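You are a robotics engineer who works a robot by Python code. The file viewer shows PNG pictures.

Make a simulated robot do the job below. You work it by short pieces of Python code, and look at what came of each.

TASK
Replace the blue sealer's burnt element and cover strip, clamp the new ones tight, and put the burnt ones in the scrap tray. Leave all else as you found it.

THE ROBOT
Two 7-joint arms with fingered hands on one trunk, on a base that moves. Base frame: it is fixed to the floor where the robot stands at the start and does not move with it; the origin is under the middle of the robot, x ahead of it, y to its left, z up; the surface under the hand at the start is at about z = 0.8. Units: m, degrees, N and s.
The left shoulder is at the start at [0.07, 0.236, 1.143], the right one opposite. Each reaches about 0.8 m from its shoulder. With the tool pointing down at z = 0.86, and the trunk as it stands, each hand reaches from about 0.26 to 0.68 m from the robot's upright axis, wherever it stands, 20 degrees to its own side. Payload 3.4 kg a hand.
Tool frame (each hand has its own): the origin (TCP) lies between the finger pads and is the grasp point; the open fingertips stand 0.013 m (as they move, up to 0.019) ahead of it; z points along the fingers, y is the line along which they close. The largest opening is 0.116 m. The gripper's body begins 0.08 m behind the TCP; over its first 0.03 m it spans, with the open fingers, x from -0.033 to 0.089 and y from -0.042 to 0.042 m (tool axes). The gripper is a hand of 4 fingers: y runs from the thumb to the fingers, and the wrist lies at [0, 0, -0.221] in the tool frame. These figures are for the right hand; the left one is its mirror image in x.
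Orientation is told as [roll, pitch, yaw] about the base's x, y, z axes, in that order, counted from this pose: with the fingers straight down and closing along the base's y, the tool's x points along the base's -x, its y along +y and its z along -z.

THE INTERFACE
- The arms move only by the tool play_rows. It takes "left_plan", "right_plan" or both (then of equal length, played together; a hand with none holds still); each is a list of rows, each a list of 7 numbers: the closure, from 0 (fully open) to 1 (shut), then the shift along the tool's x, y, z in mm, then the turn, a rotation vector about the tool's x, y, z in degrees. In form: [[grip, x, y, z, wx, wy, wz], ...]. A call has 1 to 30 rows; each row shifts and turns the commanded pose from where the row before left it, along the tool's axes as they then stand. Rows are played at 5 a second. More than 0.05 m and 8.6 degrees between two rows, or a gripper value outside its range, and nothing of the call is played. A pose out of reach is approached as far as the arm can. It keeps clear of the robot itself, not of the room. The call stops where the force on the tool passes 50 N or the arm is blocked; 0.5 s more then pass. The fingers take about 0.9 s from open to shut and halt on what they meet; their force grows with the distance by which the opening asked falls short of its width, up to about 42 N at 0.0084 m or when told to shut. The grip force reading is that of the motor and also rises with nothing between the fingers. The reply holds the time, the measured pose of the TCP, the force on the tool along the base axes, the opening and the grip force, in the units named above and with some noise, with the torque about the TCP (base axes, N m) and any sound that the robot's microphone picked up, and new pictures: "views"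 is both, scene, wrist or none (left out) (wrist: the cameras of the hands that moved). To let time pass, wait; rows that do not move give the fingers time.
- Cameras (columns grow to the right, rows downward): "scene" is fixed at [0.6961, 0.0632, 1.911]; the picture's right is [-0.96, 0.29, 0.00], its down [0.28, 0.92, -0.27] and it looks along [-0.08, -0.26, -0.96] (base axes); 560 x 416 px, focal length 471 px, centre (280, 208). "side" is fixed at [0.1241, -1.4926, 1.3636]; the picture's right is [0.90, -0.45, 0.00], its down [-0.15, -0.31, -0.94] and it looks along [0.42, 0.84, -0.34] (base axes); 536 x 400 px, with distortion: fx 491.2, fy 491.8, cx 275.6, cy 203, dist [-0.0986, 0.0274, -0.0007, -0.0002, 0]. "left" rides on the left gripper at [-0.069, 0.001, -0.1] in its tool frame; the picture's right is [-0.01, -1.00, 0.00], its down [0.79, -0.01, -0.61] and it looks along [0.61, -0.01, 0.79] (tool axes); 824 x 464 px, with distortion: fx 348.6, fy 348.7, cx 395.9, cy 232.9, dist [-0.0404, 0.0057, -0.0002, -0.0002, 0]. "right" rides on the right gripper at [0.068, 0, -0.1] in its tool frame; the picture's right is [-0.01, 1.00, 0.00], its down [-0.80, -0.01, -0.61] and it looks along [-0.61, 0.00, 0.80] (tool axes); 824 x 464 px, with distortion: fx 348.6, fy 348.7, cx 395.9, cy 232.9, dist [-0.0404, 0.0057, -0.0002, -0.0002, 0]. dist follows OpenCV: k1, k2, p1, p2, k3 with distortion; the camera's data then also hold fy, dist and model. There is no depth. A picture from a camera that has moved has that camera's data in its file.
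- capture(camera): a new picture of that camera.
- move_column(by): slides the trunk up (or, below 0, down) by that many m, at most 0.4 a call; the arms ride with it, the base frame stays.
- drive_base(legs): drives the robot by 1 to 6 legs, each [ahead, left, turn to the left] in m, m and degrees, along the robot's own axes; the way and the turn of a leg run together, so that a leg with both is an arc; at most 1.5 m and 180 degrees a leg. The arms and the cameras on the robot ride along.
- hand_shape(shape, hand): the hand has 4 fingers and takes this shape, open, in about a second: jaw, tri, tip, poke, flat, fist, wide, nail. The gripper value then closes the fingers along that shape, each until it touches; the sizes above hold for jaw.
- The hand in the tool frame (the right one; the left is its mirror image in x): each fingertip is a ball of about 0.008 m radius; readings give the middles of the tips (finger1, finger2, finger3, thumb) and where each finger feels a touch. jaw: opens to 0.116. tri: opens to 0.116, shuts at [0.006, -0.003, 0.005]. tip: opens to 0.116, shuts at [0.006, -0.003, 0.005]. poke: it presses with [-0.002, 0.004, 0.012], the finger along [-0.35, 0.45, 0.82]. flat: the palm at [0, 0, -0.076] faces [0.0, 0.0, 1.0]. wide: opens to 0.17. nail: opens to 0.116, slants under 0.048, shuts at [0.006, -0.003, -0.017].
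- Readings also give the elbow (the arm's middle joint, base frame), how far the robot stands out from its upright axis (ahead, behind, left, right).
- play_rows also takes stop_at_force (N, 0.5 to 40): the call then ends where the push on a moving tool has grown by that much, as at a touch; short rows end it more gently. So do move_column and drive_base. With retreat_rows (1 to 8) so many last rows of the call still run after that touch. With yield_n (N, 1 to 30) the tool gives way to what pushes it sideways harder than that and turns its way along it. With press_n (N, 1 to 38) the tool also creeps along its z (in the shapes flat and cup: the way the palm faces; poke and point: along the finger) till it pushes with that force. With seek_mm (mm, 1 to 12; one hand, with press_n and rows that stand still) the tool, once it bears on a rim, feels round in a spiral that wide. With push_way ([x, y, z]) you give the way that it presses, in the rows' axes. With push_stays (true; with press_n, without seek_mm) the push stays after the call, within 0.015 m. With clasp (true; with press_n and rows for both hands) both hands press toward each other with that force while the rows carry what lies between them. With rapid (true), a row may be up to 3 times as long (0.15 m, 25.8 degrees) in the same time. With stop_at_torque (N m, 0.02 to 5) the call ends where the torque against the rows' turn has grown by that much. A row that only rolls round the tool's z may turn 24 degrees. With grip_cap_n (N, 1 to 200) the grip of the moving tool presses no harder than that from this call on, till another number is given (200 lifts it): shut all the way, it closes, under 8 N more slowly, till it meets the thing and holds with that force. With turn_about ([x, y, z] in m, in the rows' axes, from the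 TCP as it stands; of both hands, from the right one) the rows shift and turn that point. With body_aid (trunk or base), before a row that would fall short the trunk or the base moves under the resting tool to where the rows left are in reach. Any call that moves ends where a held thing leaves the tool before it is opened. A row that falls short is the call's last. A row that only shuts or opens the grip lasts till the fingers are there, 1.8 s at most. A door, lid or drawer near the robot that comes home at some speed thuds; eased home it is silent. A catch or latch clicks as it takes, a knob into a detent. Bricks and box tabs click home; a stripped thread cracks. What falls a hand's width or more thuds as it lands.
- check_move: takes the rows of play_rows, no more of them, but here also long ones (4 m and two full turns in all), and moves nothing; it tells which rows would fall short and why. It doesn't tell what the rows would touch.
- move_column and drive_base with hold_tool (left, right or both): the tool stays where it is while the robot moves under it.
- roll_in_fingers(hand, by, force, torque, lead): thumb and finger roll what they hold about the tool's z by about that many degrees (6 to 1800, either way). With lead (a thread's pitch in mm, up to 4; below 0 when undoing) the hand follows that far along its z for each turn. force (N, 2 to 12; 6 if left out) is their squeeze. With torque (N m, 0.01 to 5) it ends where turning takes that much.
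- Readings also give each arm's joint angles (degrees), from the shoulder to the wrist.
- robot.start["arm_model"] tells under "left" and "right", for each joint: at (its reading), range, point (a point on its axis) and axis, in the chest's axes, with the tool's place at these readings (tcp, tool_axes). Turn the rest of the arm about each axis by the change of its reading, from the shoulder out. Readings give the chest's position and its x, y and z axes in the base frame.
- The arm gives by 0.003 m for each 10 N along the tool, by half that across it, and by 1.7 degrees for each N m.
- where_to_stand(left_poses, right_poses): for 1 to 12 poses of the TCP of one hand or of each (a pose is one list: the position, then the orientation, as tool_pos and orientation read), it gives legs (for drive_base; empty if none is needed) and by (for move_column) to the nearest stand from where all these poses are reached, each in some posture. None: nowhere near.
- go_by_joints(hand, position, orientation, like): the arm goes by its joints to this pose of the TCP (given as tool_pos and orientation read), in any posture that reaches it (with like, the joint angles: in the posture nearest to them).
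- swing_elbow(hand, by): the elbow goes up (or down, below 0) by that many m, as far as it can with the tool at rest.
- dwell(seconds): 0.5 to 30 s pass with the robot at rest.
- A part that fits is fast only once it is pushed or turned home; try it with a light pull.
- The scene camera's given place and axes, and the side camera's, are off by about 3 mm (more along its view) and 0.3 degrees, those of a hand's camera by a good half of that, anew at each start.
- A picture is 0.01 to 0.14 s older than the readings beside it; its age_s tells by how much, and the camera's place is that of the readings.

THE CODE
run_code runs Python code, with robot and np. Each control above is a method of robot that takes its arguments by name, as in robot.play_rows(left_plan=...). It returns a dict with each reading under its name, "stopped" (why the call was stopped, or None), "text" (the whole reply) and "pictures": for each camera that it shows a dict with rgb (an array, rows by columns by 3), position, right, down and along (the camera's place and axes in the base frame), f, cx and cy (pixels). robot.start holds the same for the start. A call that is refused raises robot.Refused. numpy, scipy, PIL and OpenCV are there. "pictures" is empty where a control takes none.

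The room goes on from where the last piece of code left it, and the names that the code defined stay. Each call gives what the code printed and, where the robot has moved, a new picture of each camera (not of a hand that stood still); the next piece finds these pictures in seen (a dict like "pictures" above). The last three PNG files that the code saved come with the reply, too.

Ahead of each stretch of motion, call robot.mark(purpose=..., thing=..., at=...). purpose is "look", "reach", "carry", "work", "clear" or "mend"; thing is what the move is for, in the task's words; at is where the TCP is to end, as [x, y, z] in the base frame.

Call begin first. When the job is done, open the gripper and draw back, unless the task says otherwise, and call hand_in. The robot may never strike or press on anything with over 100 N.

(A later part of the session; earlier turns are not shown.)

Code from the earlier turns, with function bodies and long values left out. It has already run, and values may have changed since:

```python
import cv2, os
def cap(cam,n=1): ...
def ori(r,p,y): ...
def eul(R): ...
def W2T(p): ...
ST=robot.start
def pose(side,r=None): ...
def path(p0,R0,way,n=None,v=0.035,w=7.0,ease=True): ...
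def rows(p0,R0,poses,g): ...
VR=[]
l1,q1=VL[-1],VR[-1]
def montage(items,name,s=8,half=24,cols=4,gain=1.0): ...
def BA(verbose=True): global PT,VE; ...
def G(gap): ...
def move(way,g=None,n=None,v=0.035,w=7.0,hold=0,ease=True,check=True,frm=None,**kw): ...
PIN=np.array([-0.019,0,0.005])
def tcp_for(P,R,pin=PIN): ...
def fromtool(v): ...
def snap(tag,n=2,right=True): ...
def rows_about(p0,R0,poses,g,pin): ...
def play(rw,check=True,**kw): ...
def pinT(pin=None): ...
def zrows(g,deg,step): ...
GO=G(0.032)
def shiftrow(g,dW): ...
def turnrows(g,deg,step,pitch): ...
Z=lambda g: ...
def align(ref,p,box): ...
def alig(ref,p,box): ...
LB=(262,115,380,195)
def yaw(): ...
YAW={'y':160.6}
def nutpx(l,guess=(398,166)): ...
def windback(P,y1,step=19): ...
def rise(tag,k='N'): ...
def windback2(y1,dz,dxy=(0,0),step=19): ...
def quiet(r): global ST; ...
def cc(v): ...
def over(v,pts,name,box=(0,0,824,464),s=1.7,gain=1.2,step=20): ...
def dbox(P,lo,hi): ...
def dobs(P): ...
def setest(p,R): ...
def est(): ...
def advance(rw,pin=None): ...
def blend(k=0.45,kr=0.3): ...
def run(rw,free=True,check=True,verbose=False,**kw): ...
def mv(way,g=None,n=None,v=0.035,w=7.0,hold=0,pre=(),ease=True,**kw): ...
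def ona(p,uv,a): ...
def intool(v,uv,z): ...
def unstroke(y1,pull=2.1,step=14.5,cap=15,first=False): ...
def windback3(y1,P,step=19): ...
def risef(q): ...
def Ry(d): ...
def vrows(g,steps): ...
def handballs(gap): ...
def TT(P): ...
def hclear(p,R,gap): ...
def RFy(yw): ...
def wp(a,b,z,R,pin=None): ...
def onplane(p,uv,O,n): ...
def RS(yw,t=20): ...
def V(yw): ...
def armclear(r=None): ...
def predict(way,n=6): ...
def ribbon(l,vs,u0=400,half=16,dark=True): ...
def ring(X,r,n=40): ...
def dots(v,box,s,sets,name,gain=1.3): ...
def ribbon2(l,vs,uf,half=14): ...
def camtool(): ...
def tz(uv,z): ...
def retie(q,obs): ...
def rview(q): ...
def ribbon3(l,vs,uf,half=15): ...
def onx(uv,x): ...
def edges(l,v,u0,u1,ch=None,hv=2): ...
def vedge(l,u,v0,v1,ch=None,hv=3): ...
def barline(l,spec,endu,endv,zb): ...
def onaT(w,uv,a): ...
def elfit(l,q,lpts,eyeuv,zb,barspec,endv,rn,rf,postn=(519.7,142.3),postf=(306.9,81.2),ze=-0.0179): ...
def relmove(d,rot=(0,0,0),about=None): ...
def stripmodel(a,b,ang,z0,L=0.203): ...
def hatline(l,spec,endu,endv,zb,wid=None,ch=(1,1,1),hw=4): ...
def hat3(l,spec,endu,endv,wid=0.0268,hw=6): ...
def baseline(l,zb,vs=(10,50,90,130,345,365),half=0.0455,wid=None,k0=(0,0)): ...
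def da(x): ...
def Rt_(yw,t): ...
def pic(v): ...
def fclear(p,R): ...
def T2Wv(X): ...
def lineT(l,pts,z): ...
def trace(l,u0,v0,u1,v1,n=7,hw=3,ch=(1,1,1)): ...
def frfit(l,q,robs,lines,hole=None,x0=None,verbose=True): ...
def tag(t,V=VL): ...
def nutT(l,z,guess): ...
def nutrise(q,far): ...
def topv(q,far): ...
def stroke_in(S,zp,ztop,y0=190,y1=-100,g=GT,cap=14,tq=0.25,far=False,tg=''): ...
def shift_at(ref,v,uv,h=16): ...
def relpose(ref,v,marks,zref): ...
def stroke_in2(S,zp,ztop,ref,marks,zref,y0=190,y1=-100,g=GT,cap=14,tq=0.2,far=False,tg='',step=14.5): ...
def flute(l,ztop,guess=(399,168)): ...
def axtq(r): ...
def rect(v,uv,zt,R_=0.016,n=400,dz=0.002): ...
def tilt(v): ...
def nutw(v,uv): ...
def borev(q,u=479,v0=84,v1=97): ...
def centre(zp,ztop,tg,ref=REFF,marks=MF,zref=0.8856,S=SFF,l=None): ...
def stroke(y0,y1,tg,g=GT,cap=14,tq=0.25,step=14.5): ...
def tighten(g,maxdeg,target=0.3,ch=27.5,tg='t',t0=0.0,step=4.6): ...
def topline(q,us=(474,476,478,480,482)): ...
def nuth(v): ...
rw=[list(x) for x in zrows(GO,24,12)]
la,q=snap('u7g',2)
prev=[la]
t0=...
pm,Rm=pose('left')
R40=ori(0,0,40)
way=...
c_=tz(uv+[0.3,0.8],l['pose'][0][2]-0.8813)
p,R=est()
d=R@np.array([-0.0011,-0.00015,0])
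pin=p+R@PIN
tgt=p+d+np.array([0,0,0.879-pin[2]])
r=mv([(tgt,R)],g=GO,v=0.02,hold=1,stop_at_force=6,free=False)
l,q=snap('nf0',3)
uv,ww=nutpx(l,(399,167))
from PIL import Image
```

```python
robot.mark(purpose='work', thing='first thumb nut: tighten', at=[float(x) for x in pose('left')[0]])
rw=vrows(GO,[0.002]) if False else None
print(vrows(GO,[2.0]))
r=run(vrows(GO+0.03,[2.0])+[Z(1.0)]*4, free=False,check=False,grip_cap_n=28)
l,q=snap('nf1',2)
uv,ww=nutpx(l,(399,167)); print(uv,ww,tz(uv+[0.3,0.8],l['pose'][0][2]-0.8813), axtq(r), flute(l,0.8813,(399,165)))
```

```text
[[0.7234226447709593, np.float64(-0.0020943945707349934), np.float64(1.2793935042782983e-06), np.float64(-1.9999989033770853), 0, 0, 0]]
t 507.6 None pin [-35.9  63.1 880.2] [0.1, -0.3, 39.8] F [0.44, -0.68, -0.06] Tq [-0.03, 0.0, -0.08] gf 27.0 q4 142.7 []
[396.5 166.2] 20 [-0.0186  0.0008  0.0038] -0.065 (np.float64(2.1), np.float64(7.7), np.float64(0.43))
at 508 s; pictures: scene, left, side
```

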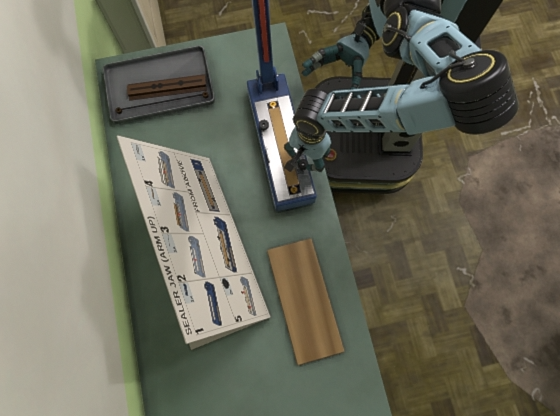

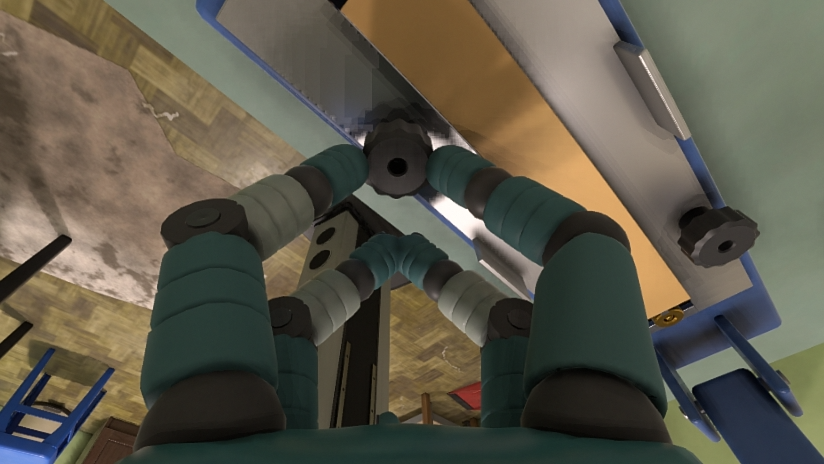

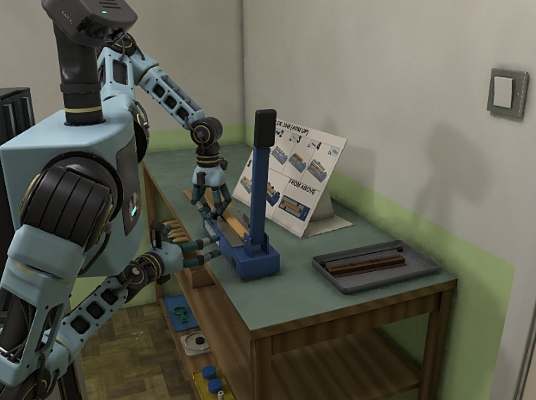

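```python
r=run(turnrows(1.0,-55,3.5,0.8),free=False,check=True,turn_about=list(PIN),stop_at_torque=0.42)
l,q=snap('nf2',2); t0=axtq(r)
uv,ww=nutpx(l,(399,167)); print(uv,ww,tz(uv+[0.3,0.8],l['pose'][0][2]-0.8813), t0, flute(l,0.8813,(399,165)), tilt(q), r.get('sound'))
print(r['text'][-600:])
```

```text
t 513.0 None pin [-35.8  63.  883.4] [0.2, -0.7, -14.6] F [0.3, -0.8, 9.5] Tq [-0.1, -0.13, 0.36] gf 28.2 q4 142.2 []
[405.5  156.92] 32 [-0.0205 -0.0022  0.0069] 0.373 (np.float64(-13.5), np.float64(28.9), np.float64(0.46)) [84.04, 137.17, 178.0, 138.35, 100.5, 58.02] None

right_grasp_force: 0.1
right_shape: jaw
right_fingertips: [[0.0189, 0.0661, 0.0051], [-0.0186, 0.0665, 0.0045], [-0.0189, -0.0659, 0.005], [0.019, -0.0656, 0.0055]]
right_joint angles: [-27.7, 11.4, -66.5, 118.1, -66.4, -9.7, 134.8]
right_elbow: [0.0206, -0.8354, 0.8926]
left joints allow a turn about the tool's z of: [100.0, -250.0]
trunk travel left (down, up): [-0.645, 0.295]
robot x, y, heading: [0.1518, -0.5968, -18.7]
stands out: [0.34, 0.263, 0.523, 0.333]
chest position: [0.1499, -0.5979, 1.139]
chest axes: [[0.9483, -0.3174, 0.0007], [0.3174, 0.9483, -0.0004], [-0.0005, 0.0006, 1.0]]
at 513 s; pictures: scene, right, left, side
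```

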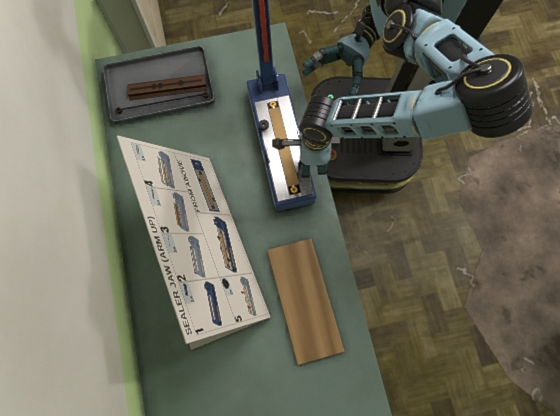

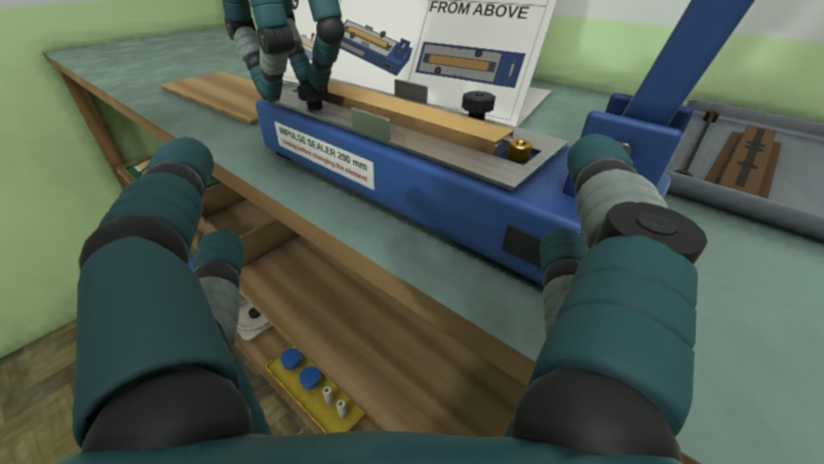

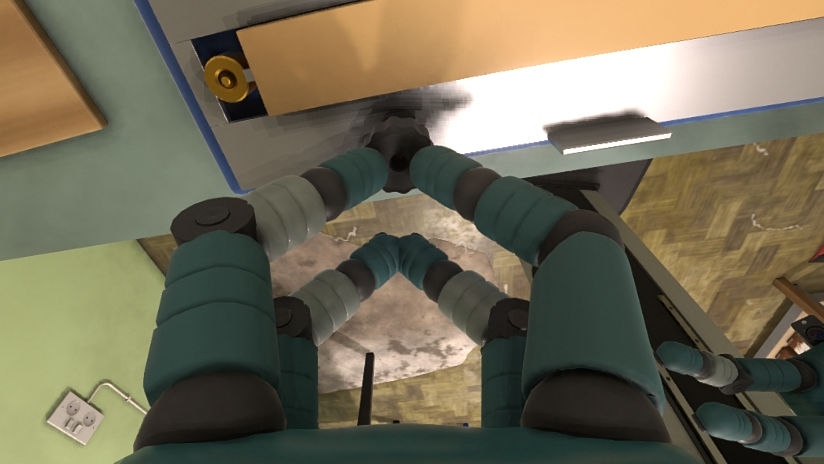

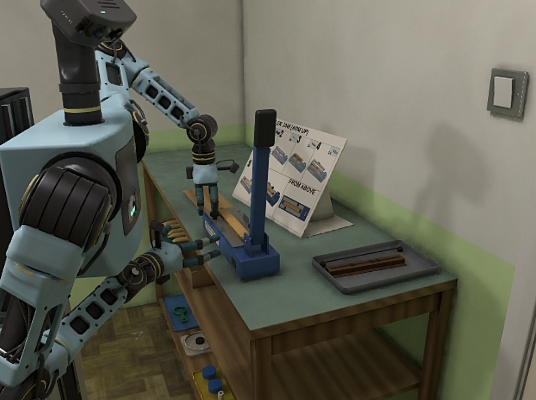

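```python
robot.mark(purpose='mend', thing='first thumb nut: grip lower', at=[float(x) for x in pose('left')[0]+[0,0,-0.0055]])
print(W2T(est()[0]+est()[1]@PIN))
r=run([Z(GO),Z(GO)],free=False,check=False,grip_cap_n=28)
l,q=snap('nf3',3)
uv,ww=nutpx(l,(399,167)); print(uv,ww,tz(uv+[0.3,0.8],l['pose'][0][2]-0.8813), axtq(r), flute(l,0.8813,(399,165)), tilt(q))
Image.fromarray(l['rgb']).save('a.png')
```

```text
[-0.0355  0.0635  0.8809]
t 515.1 None pin [-34.5  63.8 883.8] [0.0, -0.6, -14.1] F [-0.39, -0.21, 0.74] Tq [0.01, 0.0, -0.04] gf 0.2 q4 142.3 []
[399.   164.64] 19 [-0.0174 -0.0001  0.0073] -0.034 (np.float64(-10.5), np.float64(26.4), np.float64(0.47)) [83.86, 137.07, 178.33, 138.33, 100.23, 57.67]
at 515 s; pictures: scene, left, side, a.png
```

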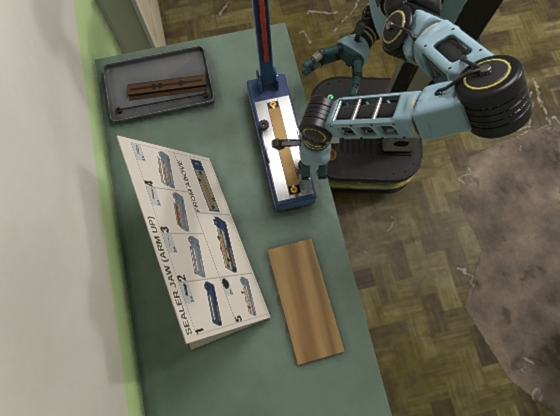

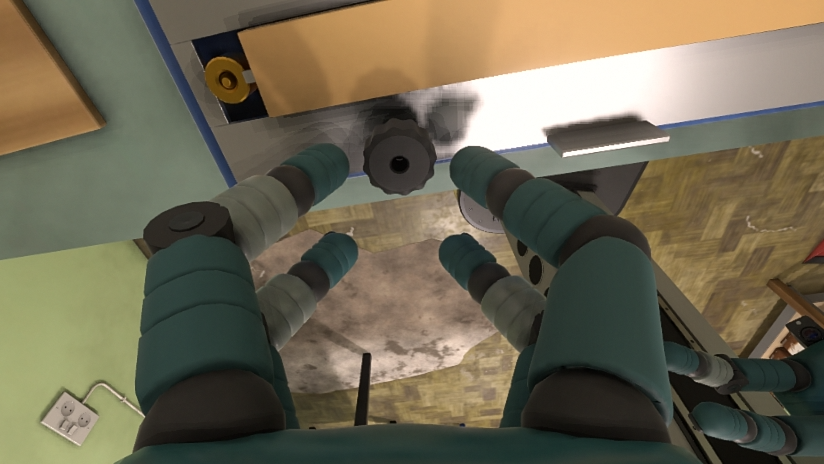

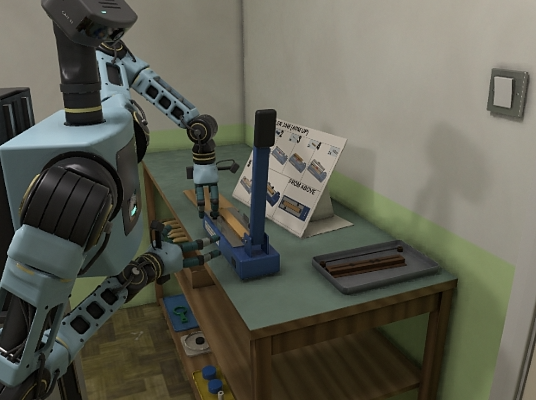

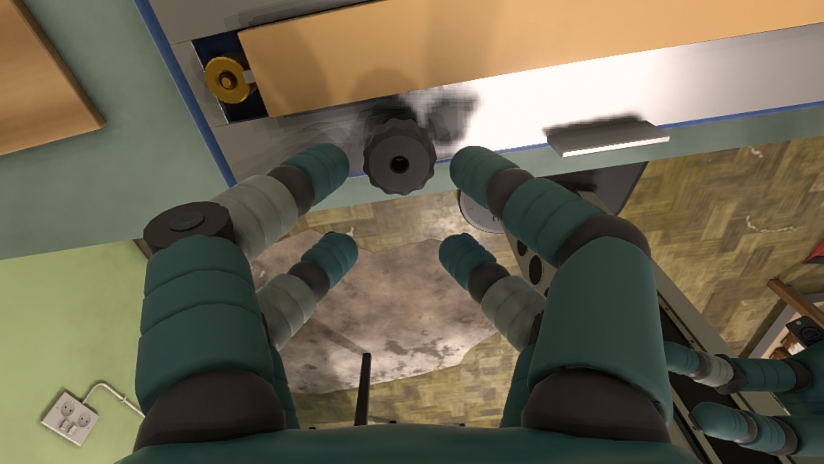

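```python
pm,Rm=pose('left'); setest(pm,Rm)
Rt=ori(0,0,eul(Rm)[2])
pin=pm+Rm@PIN+Rm@np.array([0.0012,0,0]); pin[2]=0.8782
r=mv([(pin-Rt@PIN,Rt)],g=GO,v=0.02,hold=1,free=False)
l,q=snap('nf4',2)
uv,ww=nutpx(l,(399,167)); print(uv,ww,tz(uv+[0.3,0.8],l['pose'][0][2]-0.8813), axtq(r), flute(l,0.8813,(399,165)))
```

```text
t 515.8 None pin [-36.5  65.7 874.6] [-0.2, 0.4, -15.0] F [-0.3, -0.7, -0.6] Tq [0.0, 0.05, 0.02] gf 0.0 q4 141.4 []
[402.   172.76] 21 [-0.019  -0.0009 -0.0016] 0.034 (np.float64(-11.2), np.float64(26.2), np.float64(0.41))
at 516 s; pictures: scene, left, side
```

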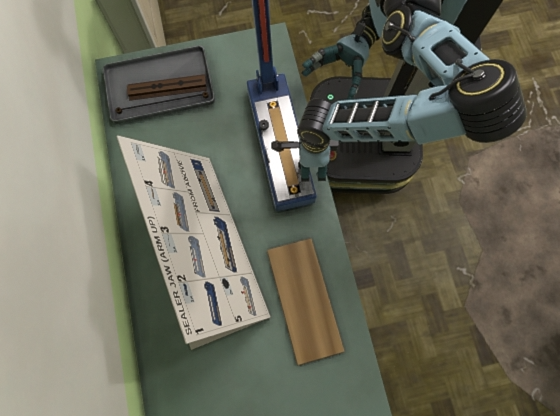

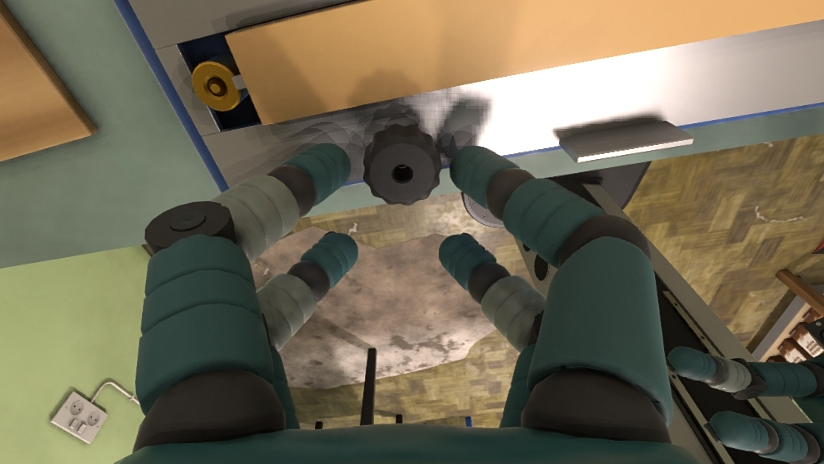

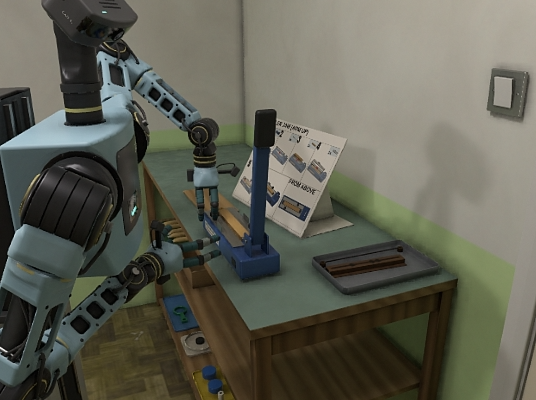

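```python
robot.mark(purpose='work', thing='first thumb nut: tighten', at=[float(x) for x in pose('left')[0]+[0,0,0.0028]])
pm,Rm=pose('left'); pe,Re=est()
setest(pe+np.array([0,0,0.8753-0.8782]),Re)
r=run([[GO+0.04,-0.2,-0.9,-2.7,0,0,0]]+[Z(1.0)]*4, free=False,check=False,grip_cap_n=28)
l,q=snap('nf5',2)
uv,ww=nutpx(l,(399,167)); print(uv,ww,tz(uv+[0.3,0.8],l['pose'][0][2]-0.8813), axtq(r), flute(l,0.8813,(399,165)))
```

```text
t 517.6 None pin [-35.4  63.9 876.7] [-0.1, 0.3, -15.1] F [0.03, -0.13, 0.16] Tq [0.0, 0.02, 0.0] gf 0.1 q4 141.6 []
[399.5 169.2] 20 [-0.0192 -0.0002  0.0005] 0.002 (np.float64(-11.6), np.float64(26.5), np.float64(0.45))
at 518 s; pictures: scene, left, side
```

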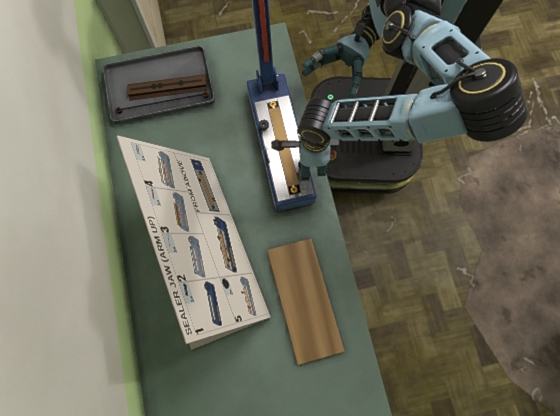

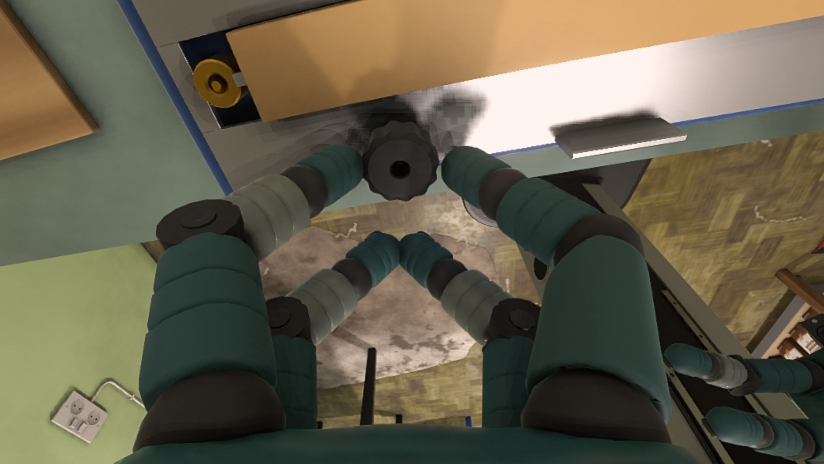

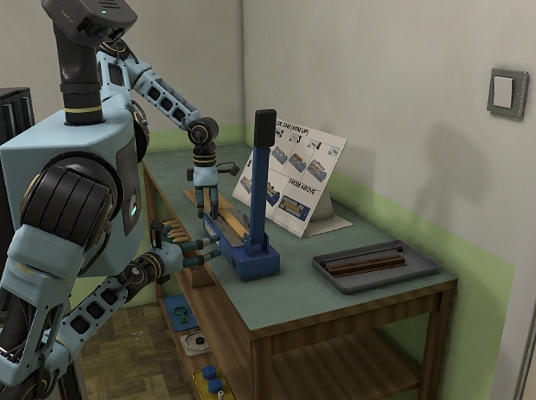

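```python
r=run([[1.0,0,0,-0.7,0,0,0]]+[Z(1.0)]*3, free=False,check=False,grip_cap_n=28)
if r['left_grasp_force']<22: r=run([Z(1.0)]*2, free=False,check=False,grip_cap_n=28)
l,q=snap('nf6',2)
print(axtq(r), flute(l,0.8813,(399,165)), nutpx(l,(399,167)))
if r['left_grasp_force']>20:
    r=run(turnrows(1.0,-25,3.5,0.8),free=False,check=True,turn_about=list(PIN),stop_at_torque=0.42)
    l,q=snap('nf7',2); t0=axtq(r)
    print(t0, flute(l,0.8813,(399,165)), nutpx(l,(399,167)), tilt(q), r.get('sound'))
```

```text
t 518.7 None pin [-35.6  64.1 876.6] [0.0, 0.4, -15.0] F [1.04, -0.77, -0.27] Tq [0.01, 0.01, 0.03] gf 28.1 q4 141.7 []
0.039 (np.float64(-10.8), np.float64(25.8), np.float64(0.46)) (array([400.5, 168.2]), np.int32(20))
t 522.1 None pin [-37.3  64.3 877.4] [-0.1, 0.6, -39.2] F [-0.4, -2.3, 0.3] Tq [0.06, 0.07, 0.36] gf 28.2 q4 140.3 []
0.399 (np.float64(9.4), np.float64(11.4), np.float64(0.33)) (array([400.5, 165.2]), np.int32(20)) [83.87, 136.9, 178.33, 138.28, 99.99, 57.66] None
at 522 s; pictures: scene, left, side
```

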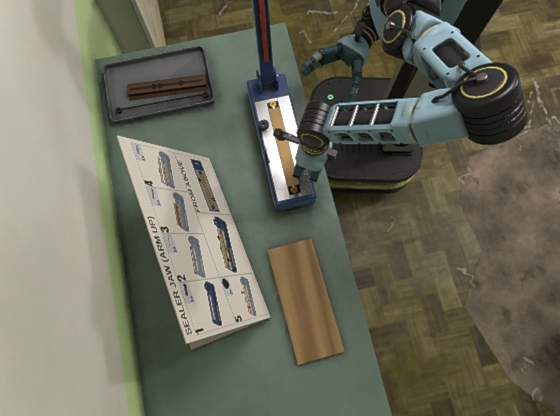

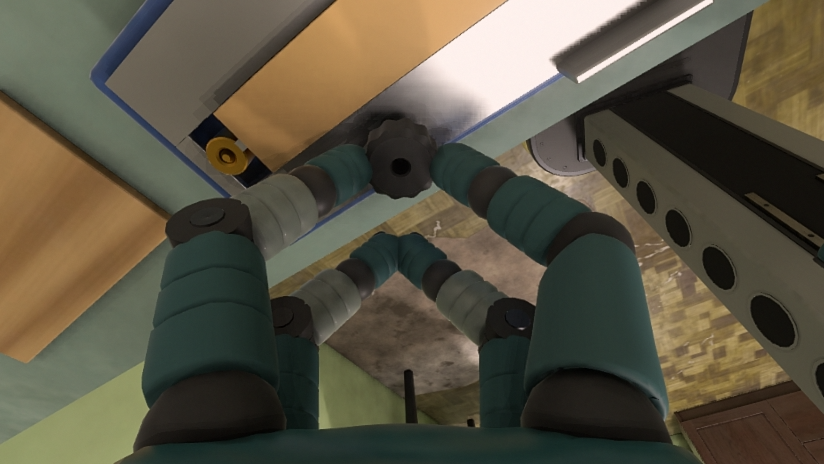

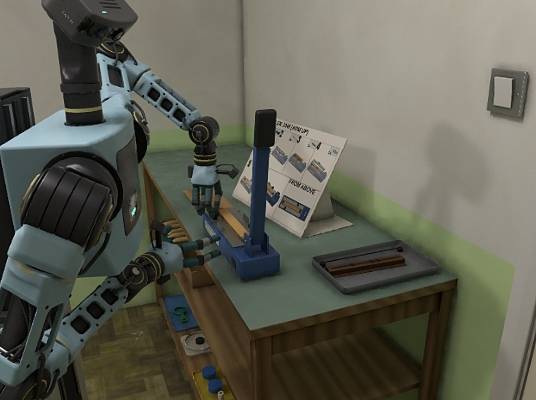

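```python
qq=cap('right',8)
items=[(q1,(312,97),'orig'),(VR[155],(312,97),'v_pre'),(VR[156],(312,97),'nf0'),(VR[159],(312,97),'nf3'),(VR[160],(312,97),'nf4'),(qq,(312,97),'now')]
montage(items,'a.png',s=9,half=24,cols=3,gain=1.8)
for v in [VR[155],VR[156],VR[159],VR[160],qq]:
    print(np.round(align(q1,v,LB)[:,2],2), np.round(align(q1,v,(303,84,323,112))[:,2],2))
```

```text
[1.56 0.34] [ 1.17 -0.25]
[1.48 0.27] [ 0.52 -0.54]
[1.59 0.25] [ 0.63 -0.86]
[1.55 0.31] [0.52 0.07]
[1.28 0.22] [0.79 0.22]
at 522 s; pictures: a.png
```

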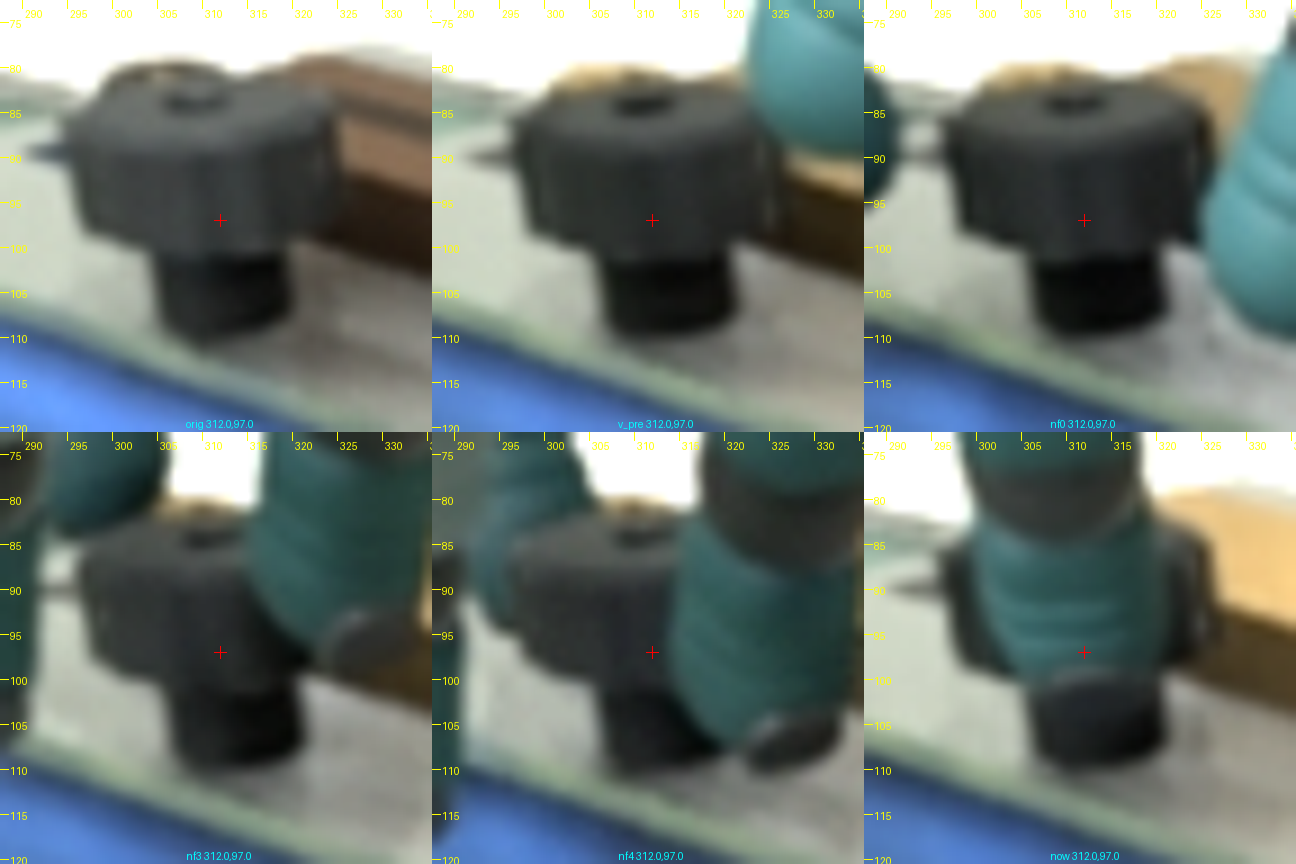

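```python
r=run(turnrows(1.0,-10.5,2.7,0.8)+[Z(1.0)]*2,free=False,check=True,turn_about=list(PIN),stop_at_torque=0.06)
l,q=snap('nf8',3); t0=axtq(r)
print(t0, flute(l,0.8813,(399,165)), nutpx(l,(399,167)), tilt(q), nuth(q), r.get('sound'))
```

```text
t 523.7 stopped in row 5 (left hand): the torque grew by the amount asked; the commanded pose is now the measured one pin [-36.3  64.2 878.1] [-0.3, 0.6, -48.7] F [0.7, -0.4, -0.9] Tq [0.04, -0.04, 0.34] gf 27.8 q4 139.6 []
0.335 (np.float64(10.5), np.float64(0.8), np.float64(0.29)) (array([400.5, 166.2]), np.int32(20)) [83.88, 136.84, 178.32, 138.16, 99.93, 57.64] (np.float64(90.26), np.float64(111.06), np.float64(100.66), array([-0.11,  0.05,  0.12], dtype=float32)) None
at 524 s; pictures: scene, left, side
```

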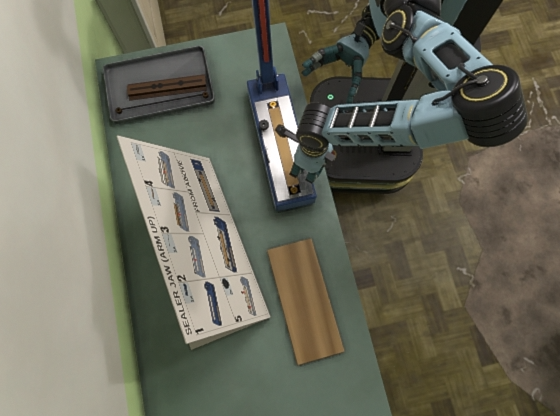

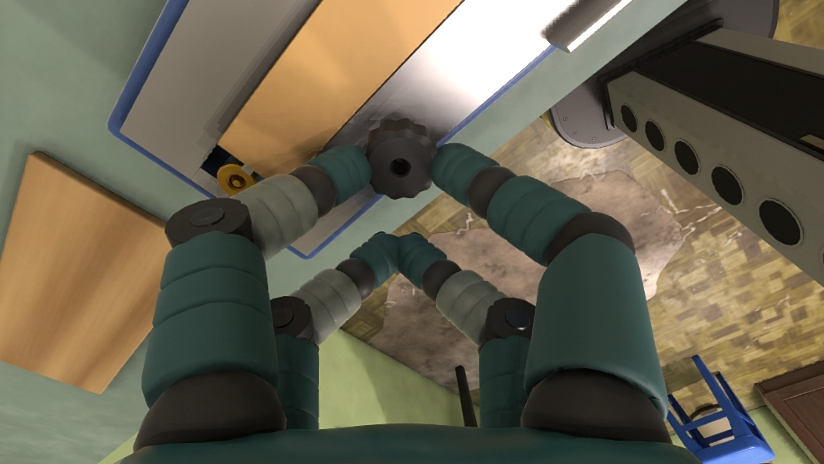

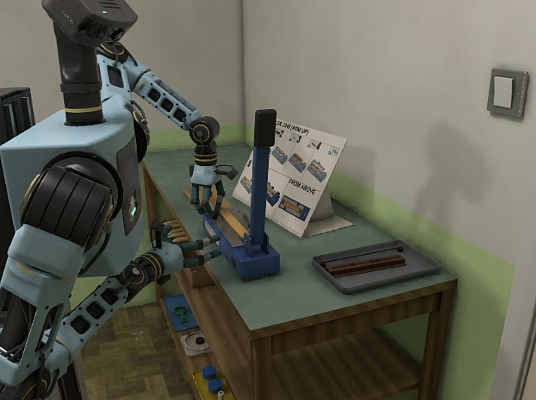

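```python
r=run(turnrows(1.0,-19,3.2,0.8)+[Z(1.0)]*3,free=False,check=True,turn_about=list(PIN),stop_at_torque=0.12)
l,q=snap('nf9',3); t0=axtq(r)
print(t0, flute(l,0.8813,(399,165)), nutpx(l,(399,167)), tilt(q), nuth(q), r.get('sound'))
print([k for k in r.keys()])
```

```text
t 526.2 None pin [-38.6  68.3 876.5] [-0.1, 0.7, -67.8] F [-1.79, 11.29, 0.0] Tq [0.07, -0.01, 0.29] gf 27.9 q4 138.4 []
0.241 (np.float64(-4.3), np.float64(26.5), np.float64(0.28)) (array([400.5, 153.2]), np.int32(20)) [83.58, 136.83, 177.76, 138.38, 100.14, 57.61] (np.float64(90.37), np.float64(111.52), np.float64(100.94), array([-0.23,  0.26,  0.1 ], dtype=float32)) None
['stopped', 'text', 'clock', 'left_tool_pos', 'left_orientation', 'left_contact_force', 'left_mean force', 'left_ft_torque', 'left_finger_gap', 'left_grasp_force', 'left_shape', 'left_fingertips', 'left_touch', 'left_joint angles', 'left_elbow', 'right_tool_pos', 'right_orientation', 'right_contact_force', 'right_mean force', 'right_ft_torque', 'right_finger_gap', 'right_grasp_force', 'right_shape', 'right_fingertips', 'right_joint angles', 'right_elbow', "left joints allow a turn about the tool's z of", 'trunk travel left (down, up)', 'robot x, y, heading', 'stands out', 'chest position', 'chest axes', 'pictures']
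at 526 s; pictures: scene, right, left, side
```

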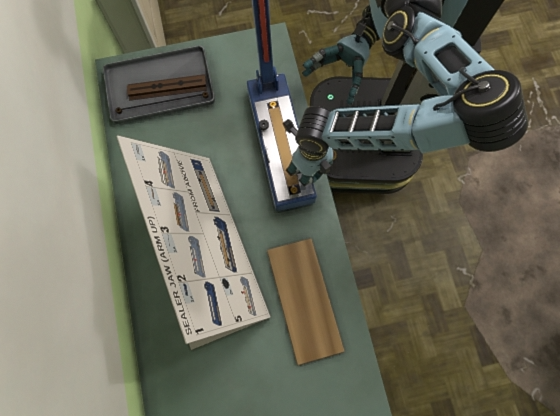

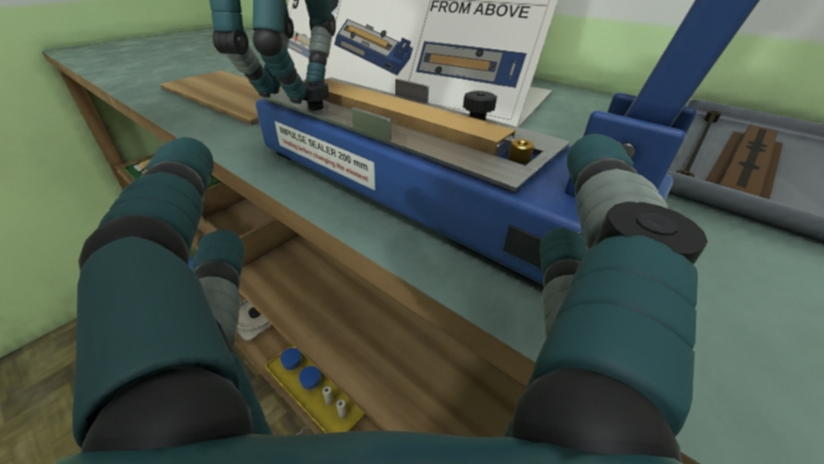

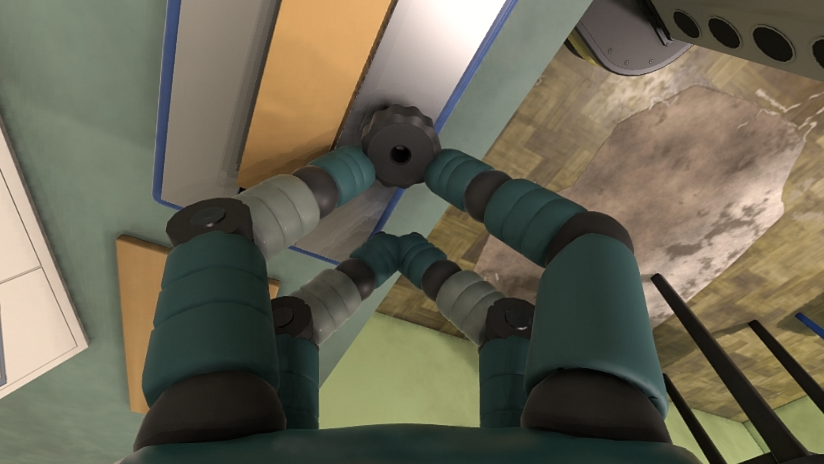

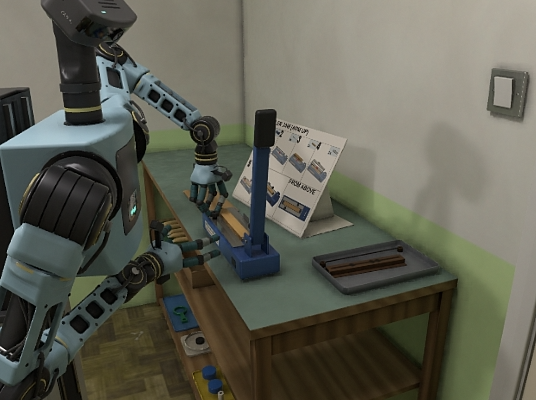

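```python
pm,Rm=pose('left'); pe,Re=est(); print(W2T(pm+Rm@PIN),W2T(pe+Re@PIN))
Rend=ori(0,0,-35)
endp=wp(-0.06,0.22,0.985,Rend)
robot.mark(purpose='clear', thing='first thumb nut', at=[float(x) for x in endp[0]])
pre=vrows(GO+0.03,[1.2])+vrows(GO+0.02,[2.0])+vrows(GO,[6,10])
# path after the lift
p1=pe+np.array([0,0,0.0192])
way=[(p1+np.array([0,0,0.035]),Re),endp]
ps=path(p1,Re,way,n=None,v=0.03,w=7.0,ease=True)
gs=list(np.interp(np.linspace(0,1,len(ps)+1)[1:],[0,0.3,1],[GO,GO,0.0]))
rw=pre+rows(p1,Re,ps,gs)
print(len(rw)); print(np.round(rw,1))
print(robot.check_move(left_plan=[[float(y) for y in x] for x in rw])['text'])
pr,Rr=pose('right'); print([np.round(W2T(pr+Rr@np.array(t)),3) for t in ST['right_fingertips']])
```

```text
[-0.0386  0.0683  0.8765] [-0.0363  0.0642  0.8781]
12
[[  0.8   0.   -0.   -1.2   0.    0.    0. ]
 [  0.7   0.   -0.   -2.    0.    0.    0. ]
 [  0.7   0.   -0.1  -6.    0.    0.    0. ]
 [  0.7   0.1  -0.1 -10.    0.    0.    0. ]
 [  0.7   0.2  -0.2 -22.3   0.    0.    0. ]
 [  0.7   0.6  -0.  -17.3  -0.   -0.   -1.7]
 [  0.6   7.5   2.  -13.6  -0.1  -0.1  -5.4]
 [  0.5  16.5   6.2 -12.4  -0.1  -0.1  -5.7]
 [  0.4  23.7  11.8 -10.1  -0.1  -0.1  -5.7]
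 [  0.3  27.6  17.4  -6.9  -0.1  -0.1  -5.4]
 [  0.1  27.6  21.2  -3.7  -0.   -0.1  -4.8]
 [  0.   23.9  21.8  -1.   -0.   -0.1  -4. ]]
every row is in reach
left fingertips at the last pose, as now bent (base frame): [[0.524, -0.127, 0.986], [0.488, -0.113, 0.986], [0.482, -0.122, 0.986], [0.506, -0.152, 0.987]]
[array([-0.099, -0.169,  0.912]), array([-0.1  , -0.17 ,  0.875]), array([-0.187, -0.071,  0.874]), array([-0.186, -0.07 ,  0.912])]
at 526 s; pictures: scene, side
```

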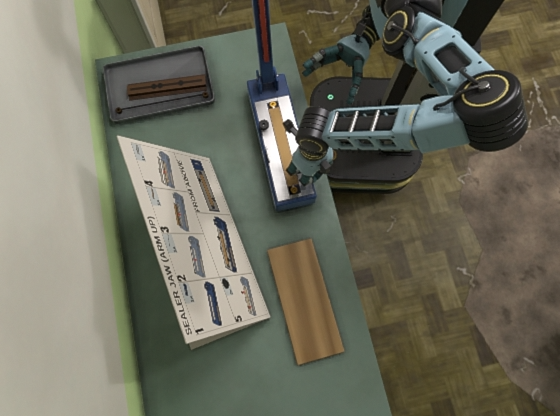

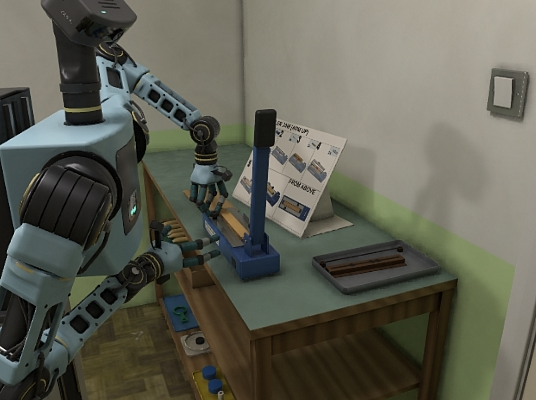

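```python
r=run(rw[:5],free=False,check=False,grip_cap_n=28)
l,q=snap('nf10',6)
print(axtq(r), tilt(q), nuth(q))
items=[(q1,(312,97),'orig'),(VR[155],(312,97),'v_pre'),(q,(312,97),'now')]
montage(items,'a.png',s=9,half=24,cols=3,gain=1.8)
for v in [VR[155],q]:
    print(np.round(align(q1,v,LB)[:,2],2), np.round(align(q1,v,(296,96,322,112))[:,2],2))
Image.fromarray(q['rgb']).save('b.png')
```

```text
t 528.5 None pin [-36.1  62.6 916.8] [-0.2, 0.3, -68.3] F [-0.4, 0.0, -0.3] Tq [0.03, -0.01, 0.01] gf 0.1 q4 138.8 []
0.017 [83.89, 136.87, 178.32, 138.29, 99.98, 57.63] (np.float64(90.41), np.float64(111.4), np.float64(100.9), array([-0.1 , -0.02,  0.09], dtype=float32))
[1.56 0.34] [1.37 0.28]
[1.68 0.14] [1.39 0.14]
at 528 s; pictures: scene, right, left, side, a.png, b.png
```

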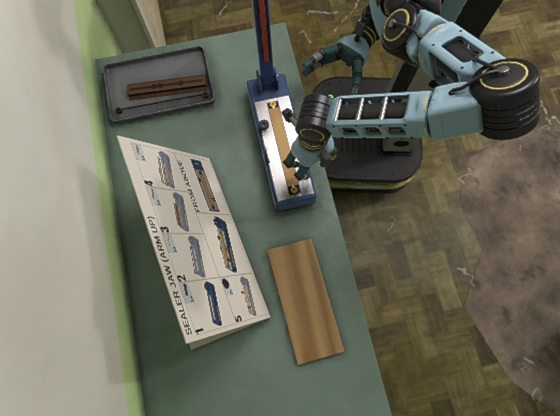

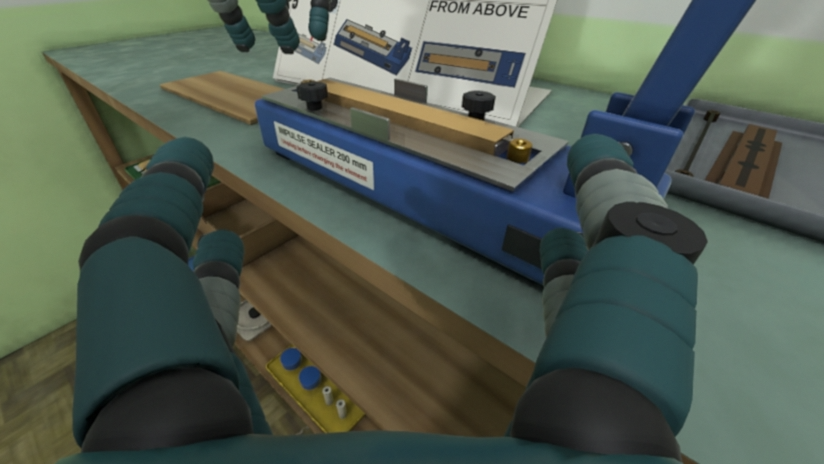

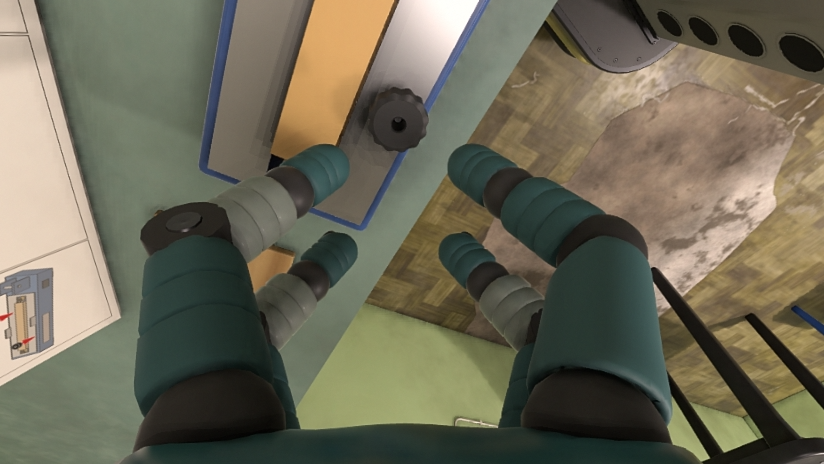

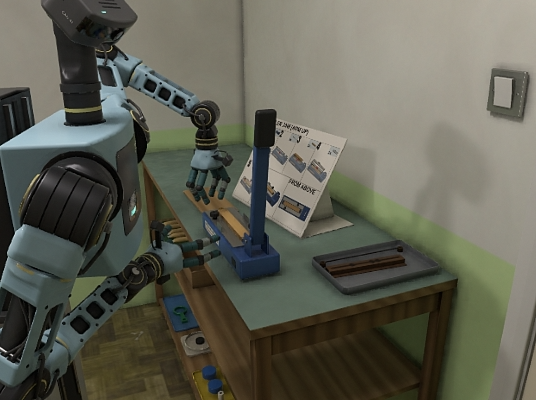

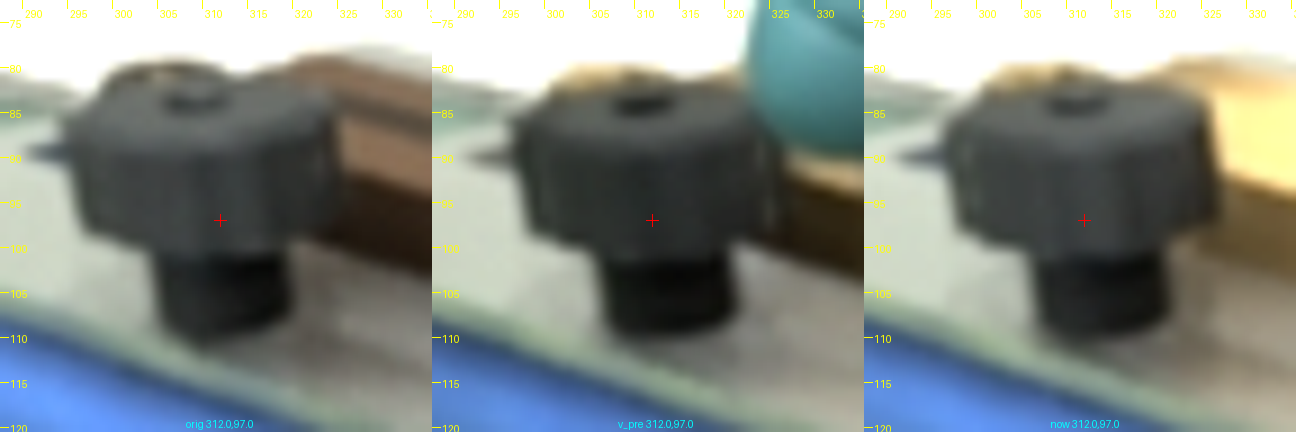

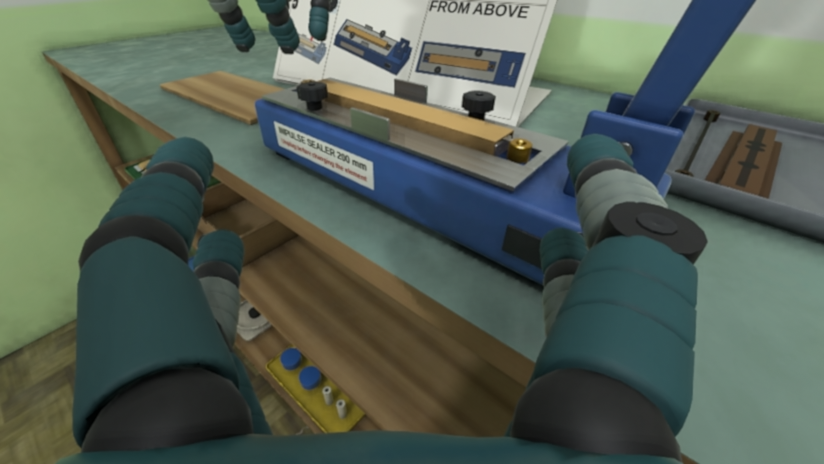

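```python
qq=cap('right',12)
def nn(v):
    d=align(q1,v,(262,108,340,160))[:,2]
    a=cv2.warpAffine(v['rgb'],np.array([[1,0,d[0]],[0,1,d[1]]],np.float32),(824,464),flags=cv2.INTER_CUBIC+cv2.WARP_INVERSE_MAP).astype(float)
    g=a.mean(2)
    def cross(col,v0,v1):
        x=col[v0:v1]; hi,lo=x.max(),x.min(); t=(hi+lo)/2; s=np.sign(x-t); i=np.where(s[1:]!=s[:-1])[0][0]; return v0+i+(t-x[i])/(x[i+1]-x[i])
    w=g[80:88,306:314].mean(1); w=w[1:7]; w=np.clip(np.minimum(w[0],w[-1])-w,0,None)
    bore=81+(w*np.arange(6)).sum()/w.sum()
    return np.round(d,2), round(bore,2), round(cross(g[:,299:303].mean(1),95,104),2), round(cross(g[:,308:313].mean(1),105,114),2), round(cross(g[:,313:316].mean(1),76,85),2)
for t,v in [('orig',q1),('v_pre',VR[155]),('nf0',VR[156]),('now',q),('now12',qq)]:
    print(t,nn(v))
print(tilt(q1), tilt(qq), nuth(q1), nuth(qq))
```

```text
orig (array([0., 0.], dtype=float32), np.float64(84.14), np.float64(99.61), np.float64(111.21), np.float64(80.39))
v_pre (array([1.5 , 0.26], dtype=float32), np.float64(84.01), np.float64(99.58), np.float64(110.49), np.float64(80.58))
nf0 (array([1.33, 0.17], dtype=float32), np.float64(84.02), np.float64(99.5), np.float64(110.33), np.float64(80.52))
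now (array([1.62, 0.12], dtype=float32), np.float64(84.21), np.float64(99.81), np.float64(111.16), np.float64(80.64))
now12 (array([1.6 , 0.11], dtype=float32), np.float64(84.22), np.float64(99.79), np.float64(111.2), np.float64(80.64))
[83.26, 136.27, 177.73, 140.11, 99.73, 56.97] [83.89, 136.93, 178.33, 138.29, 100.02, 57.65] (np.float64(90.22), np.float64(110.89), np.float64(100.55), array([ 0.27, -0.67, -0.04], dtype=float32)) (np.float64(90.41), np.float64(111.4), np.float64(100.9), array([-0.11, -0.  ,  0.08], dtype=float32))
at 528 s; pictures: none, as the robot has not moved
```

```python
L=[[float(y) for y in x] for x in rw[5:]]
n=len(L); w=np.array([0.6,1,1.2,1.2,1.2,1,0.6]); w=w/w.sum()
pr,Rr=pose('right')
dW=-0.07*Rr[:,2]+np.array([0,0,0.015]); dT=Rr.T@dW*1000
Rp=[[0.0]+[float(x) for x in dT*k]+[0.0,0.0,0.0] for k in w]
t=robot.check_move(left_plan=L,right_plan=Rp)['text']; print(t)
print(np.round(W2T(pr),3),np.round(W2T(pr+dW),3), np.round(Rr[:,2],2))
if t.startswith('every'):
    robot.mark(purpose='clear', thing='sealer: both hands draw back', at=[float(x) for x in endp[0]])
    r=robot.play_rows(left_plan=L,right_plan=Rp,views='both'); print(r['text'][:1500])
```

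```text
right hand would fall short: row 2, 3, 4, 5, 6, 7 (row 2: the arm would meet the robot's body; short by 0.011 m and 0.0 degrees; the last pose is in reach with the trunk moved by 0.05 m; with body_aid the robot looks for a place from which the rows are in reach)
left fingertips at the last pose, as now bent (base frame): [[0.53, -0.12, 0.986], [0.499, -0.098, 0.985], [0.471, -0.137, 0.984], [0.502, -0.159, 0.985]]
right fingertips at the last pose, as now bent (base frame): [[0.396, -0.57, 0.928], [0.395, -0.57, 0.89], [0.315, -0.466, 0.889], [0.315, -0.465, 0.927]]
[-0.147 -0.124  0.892] [-0.2   -0.17   0.909] [ 0.79  0.61 -0.01]
at 528 s; pictures: scene, side
```

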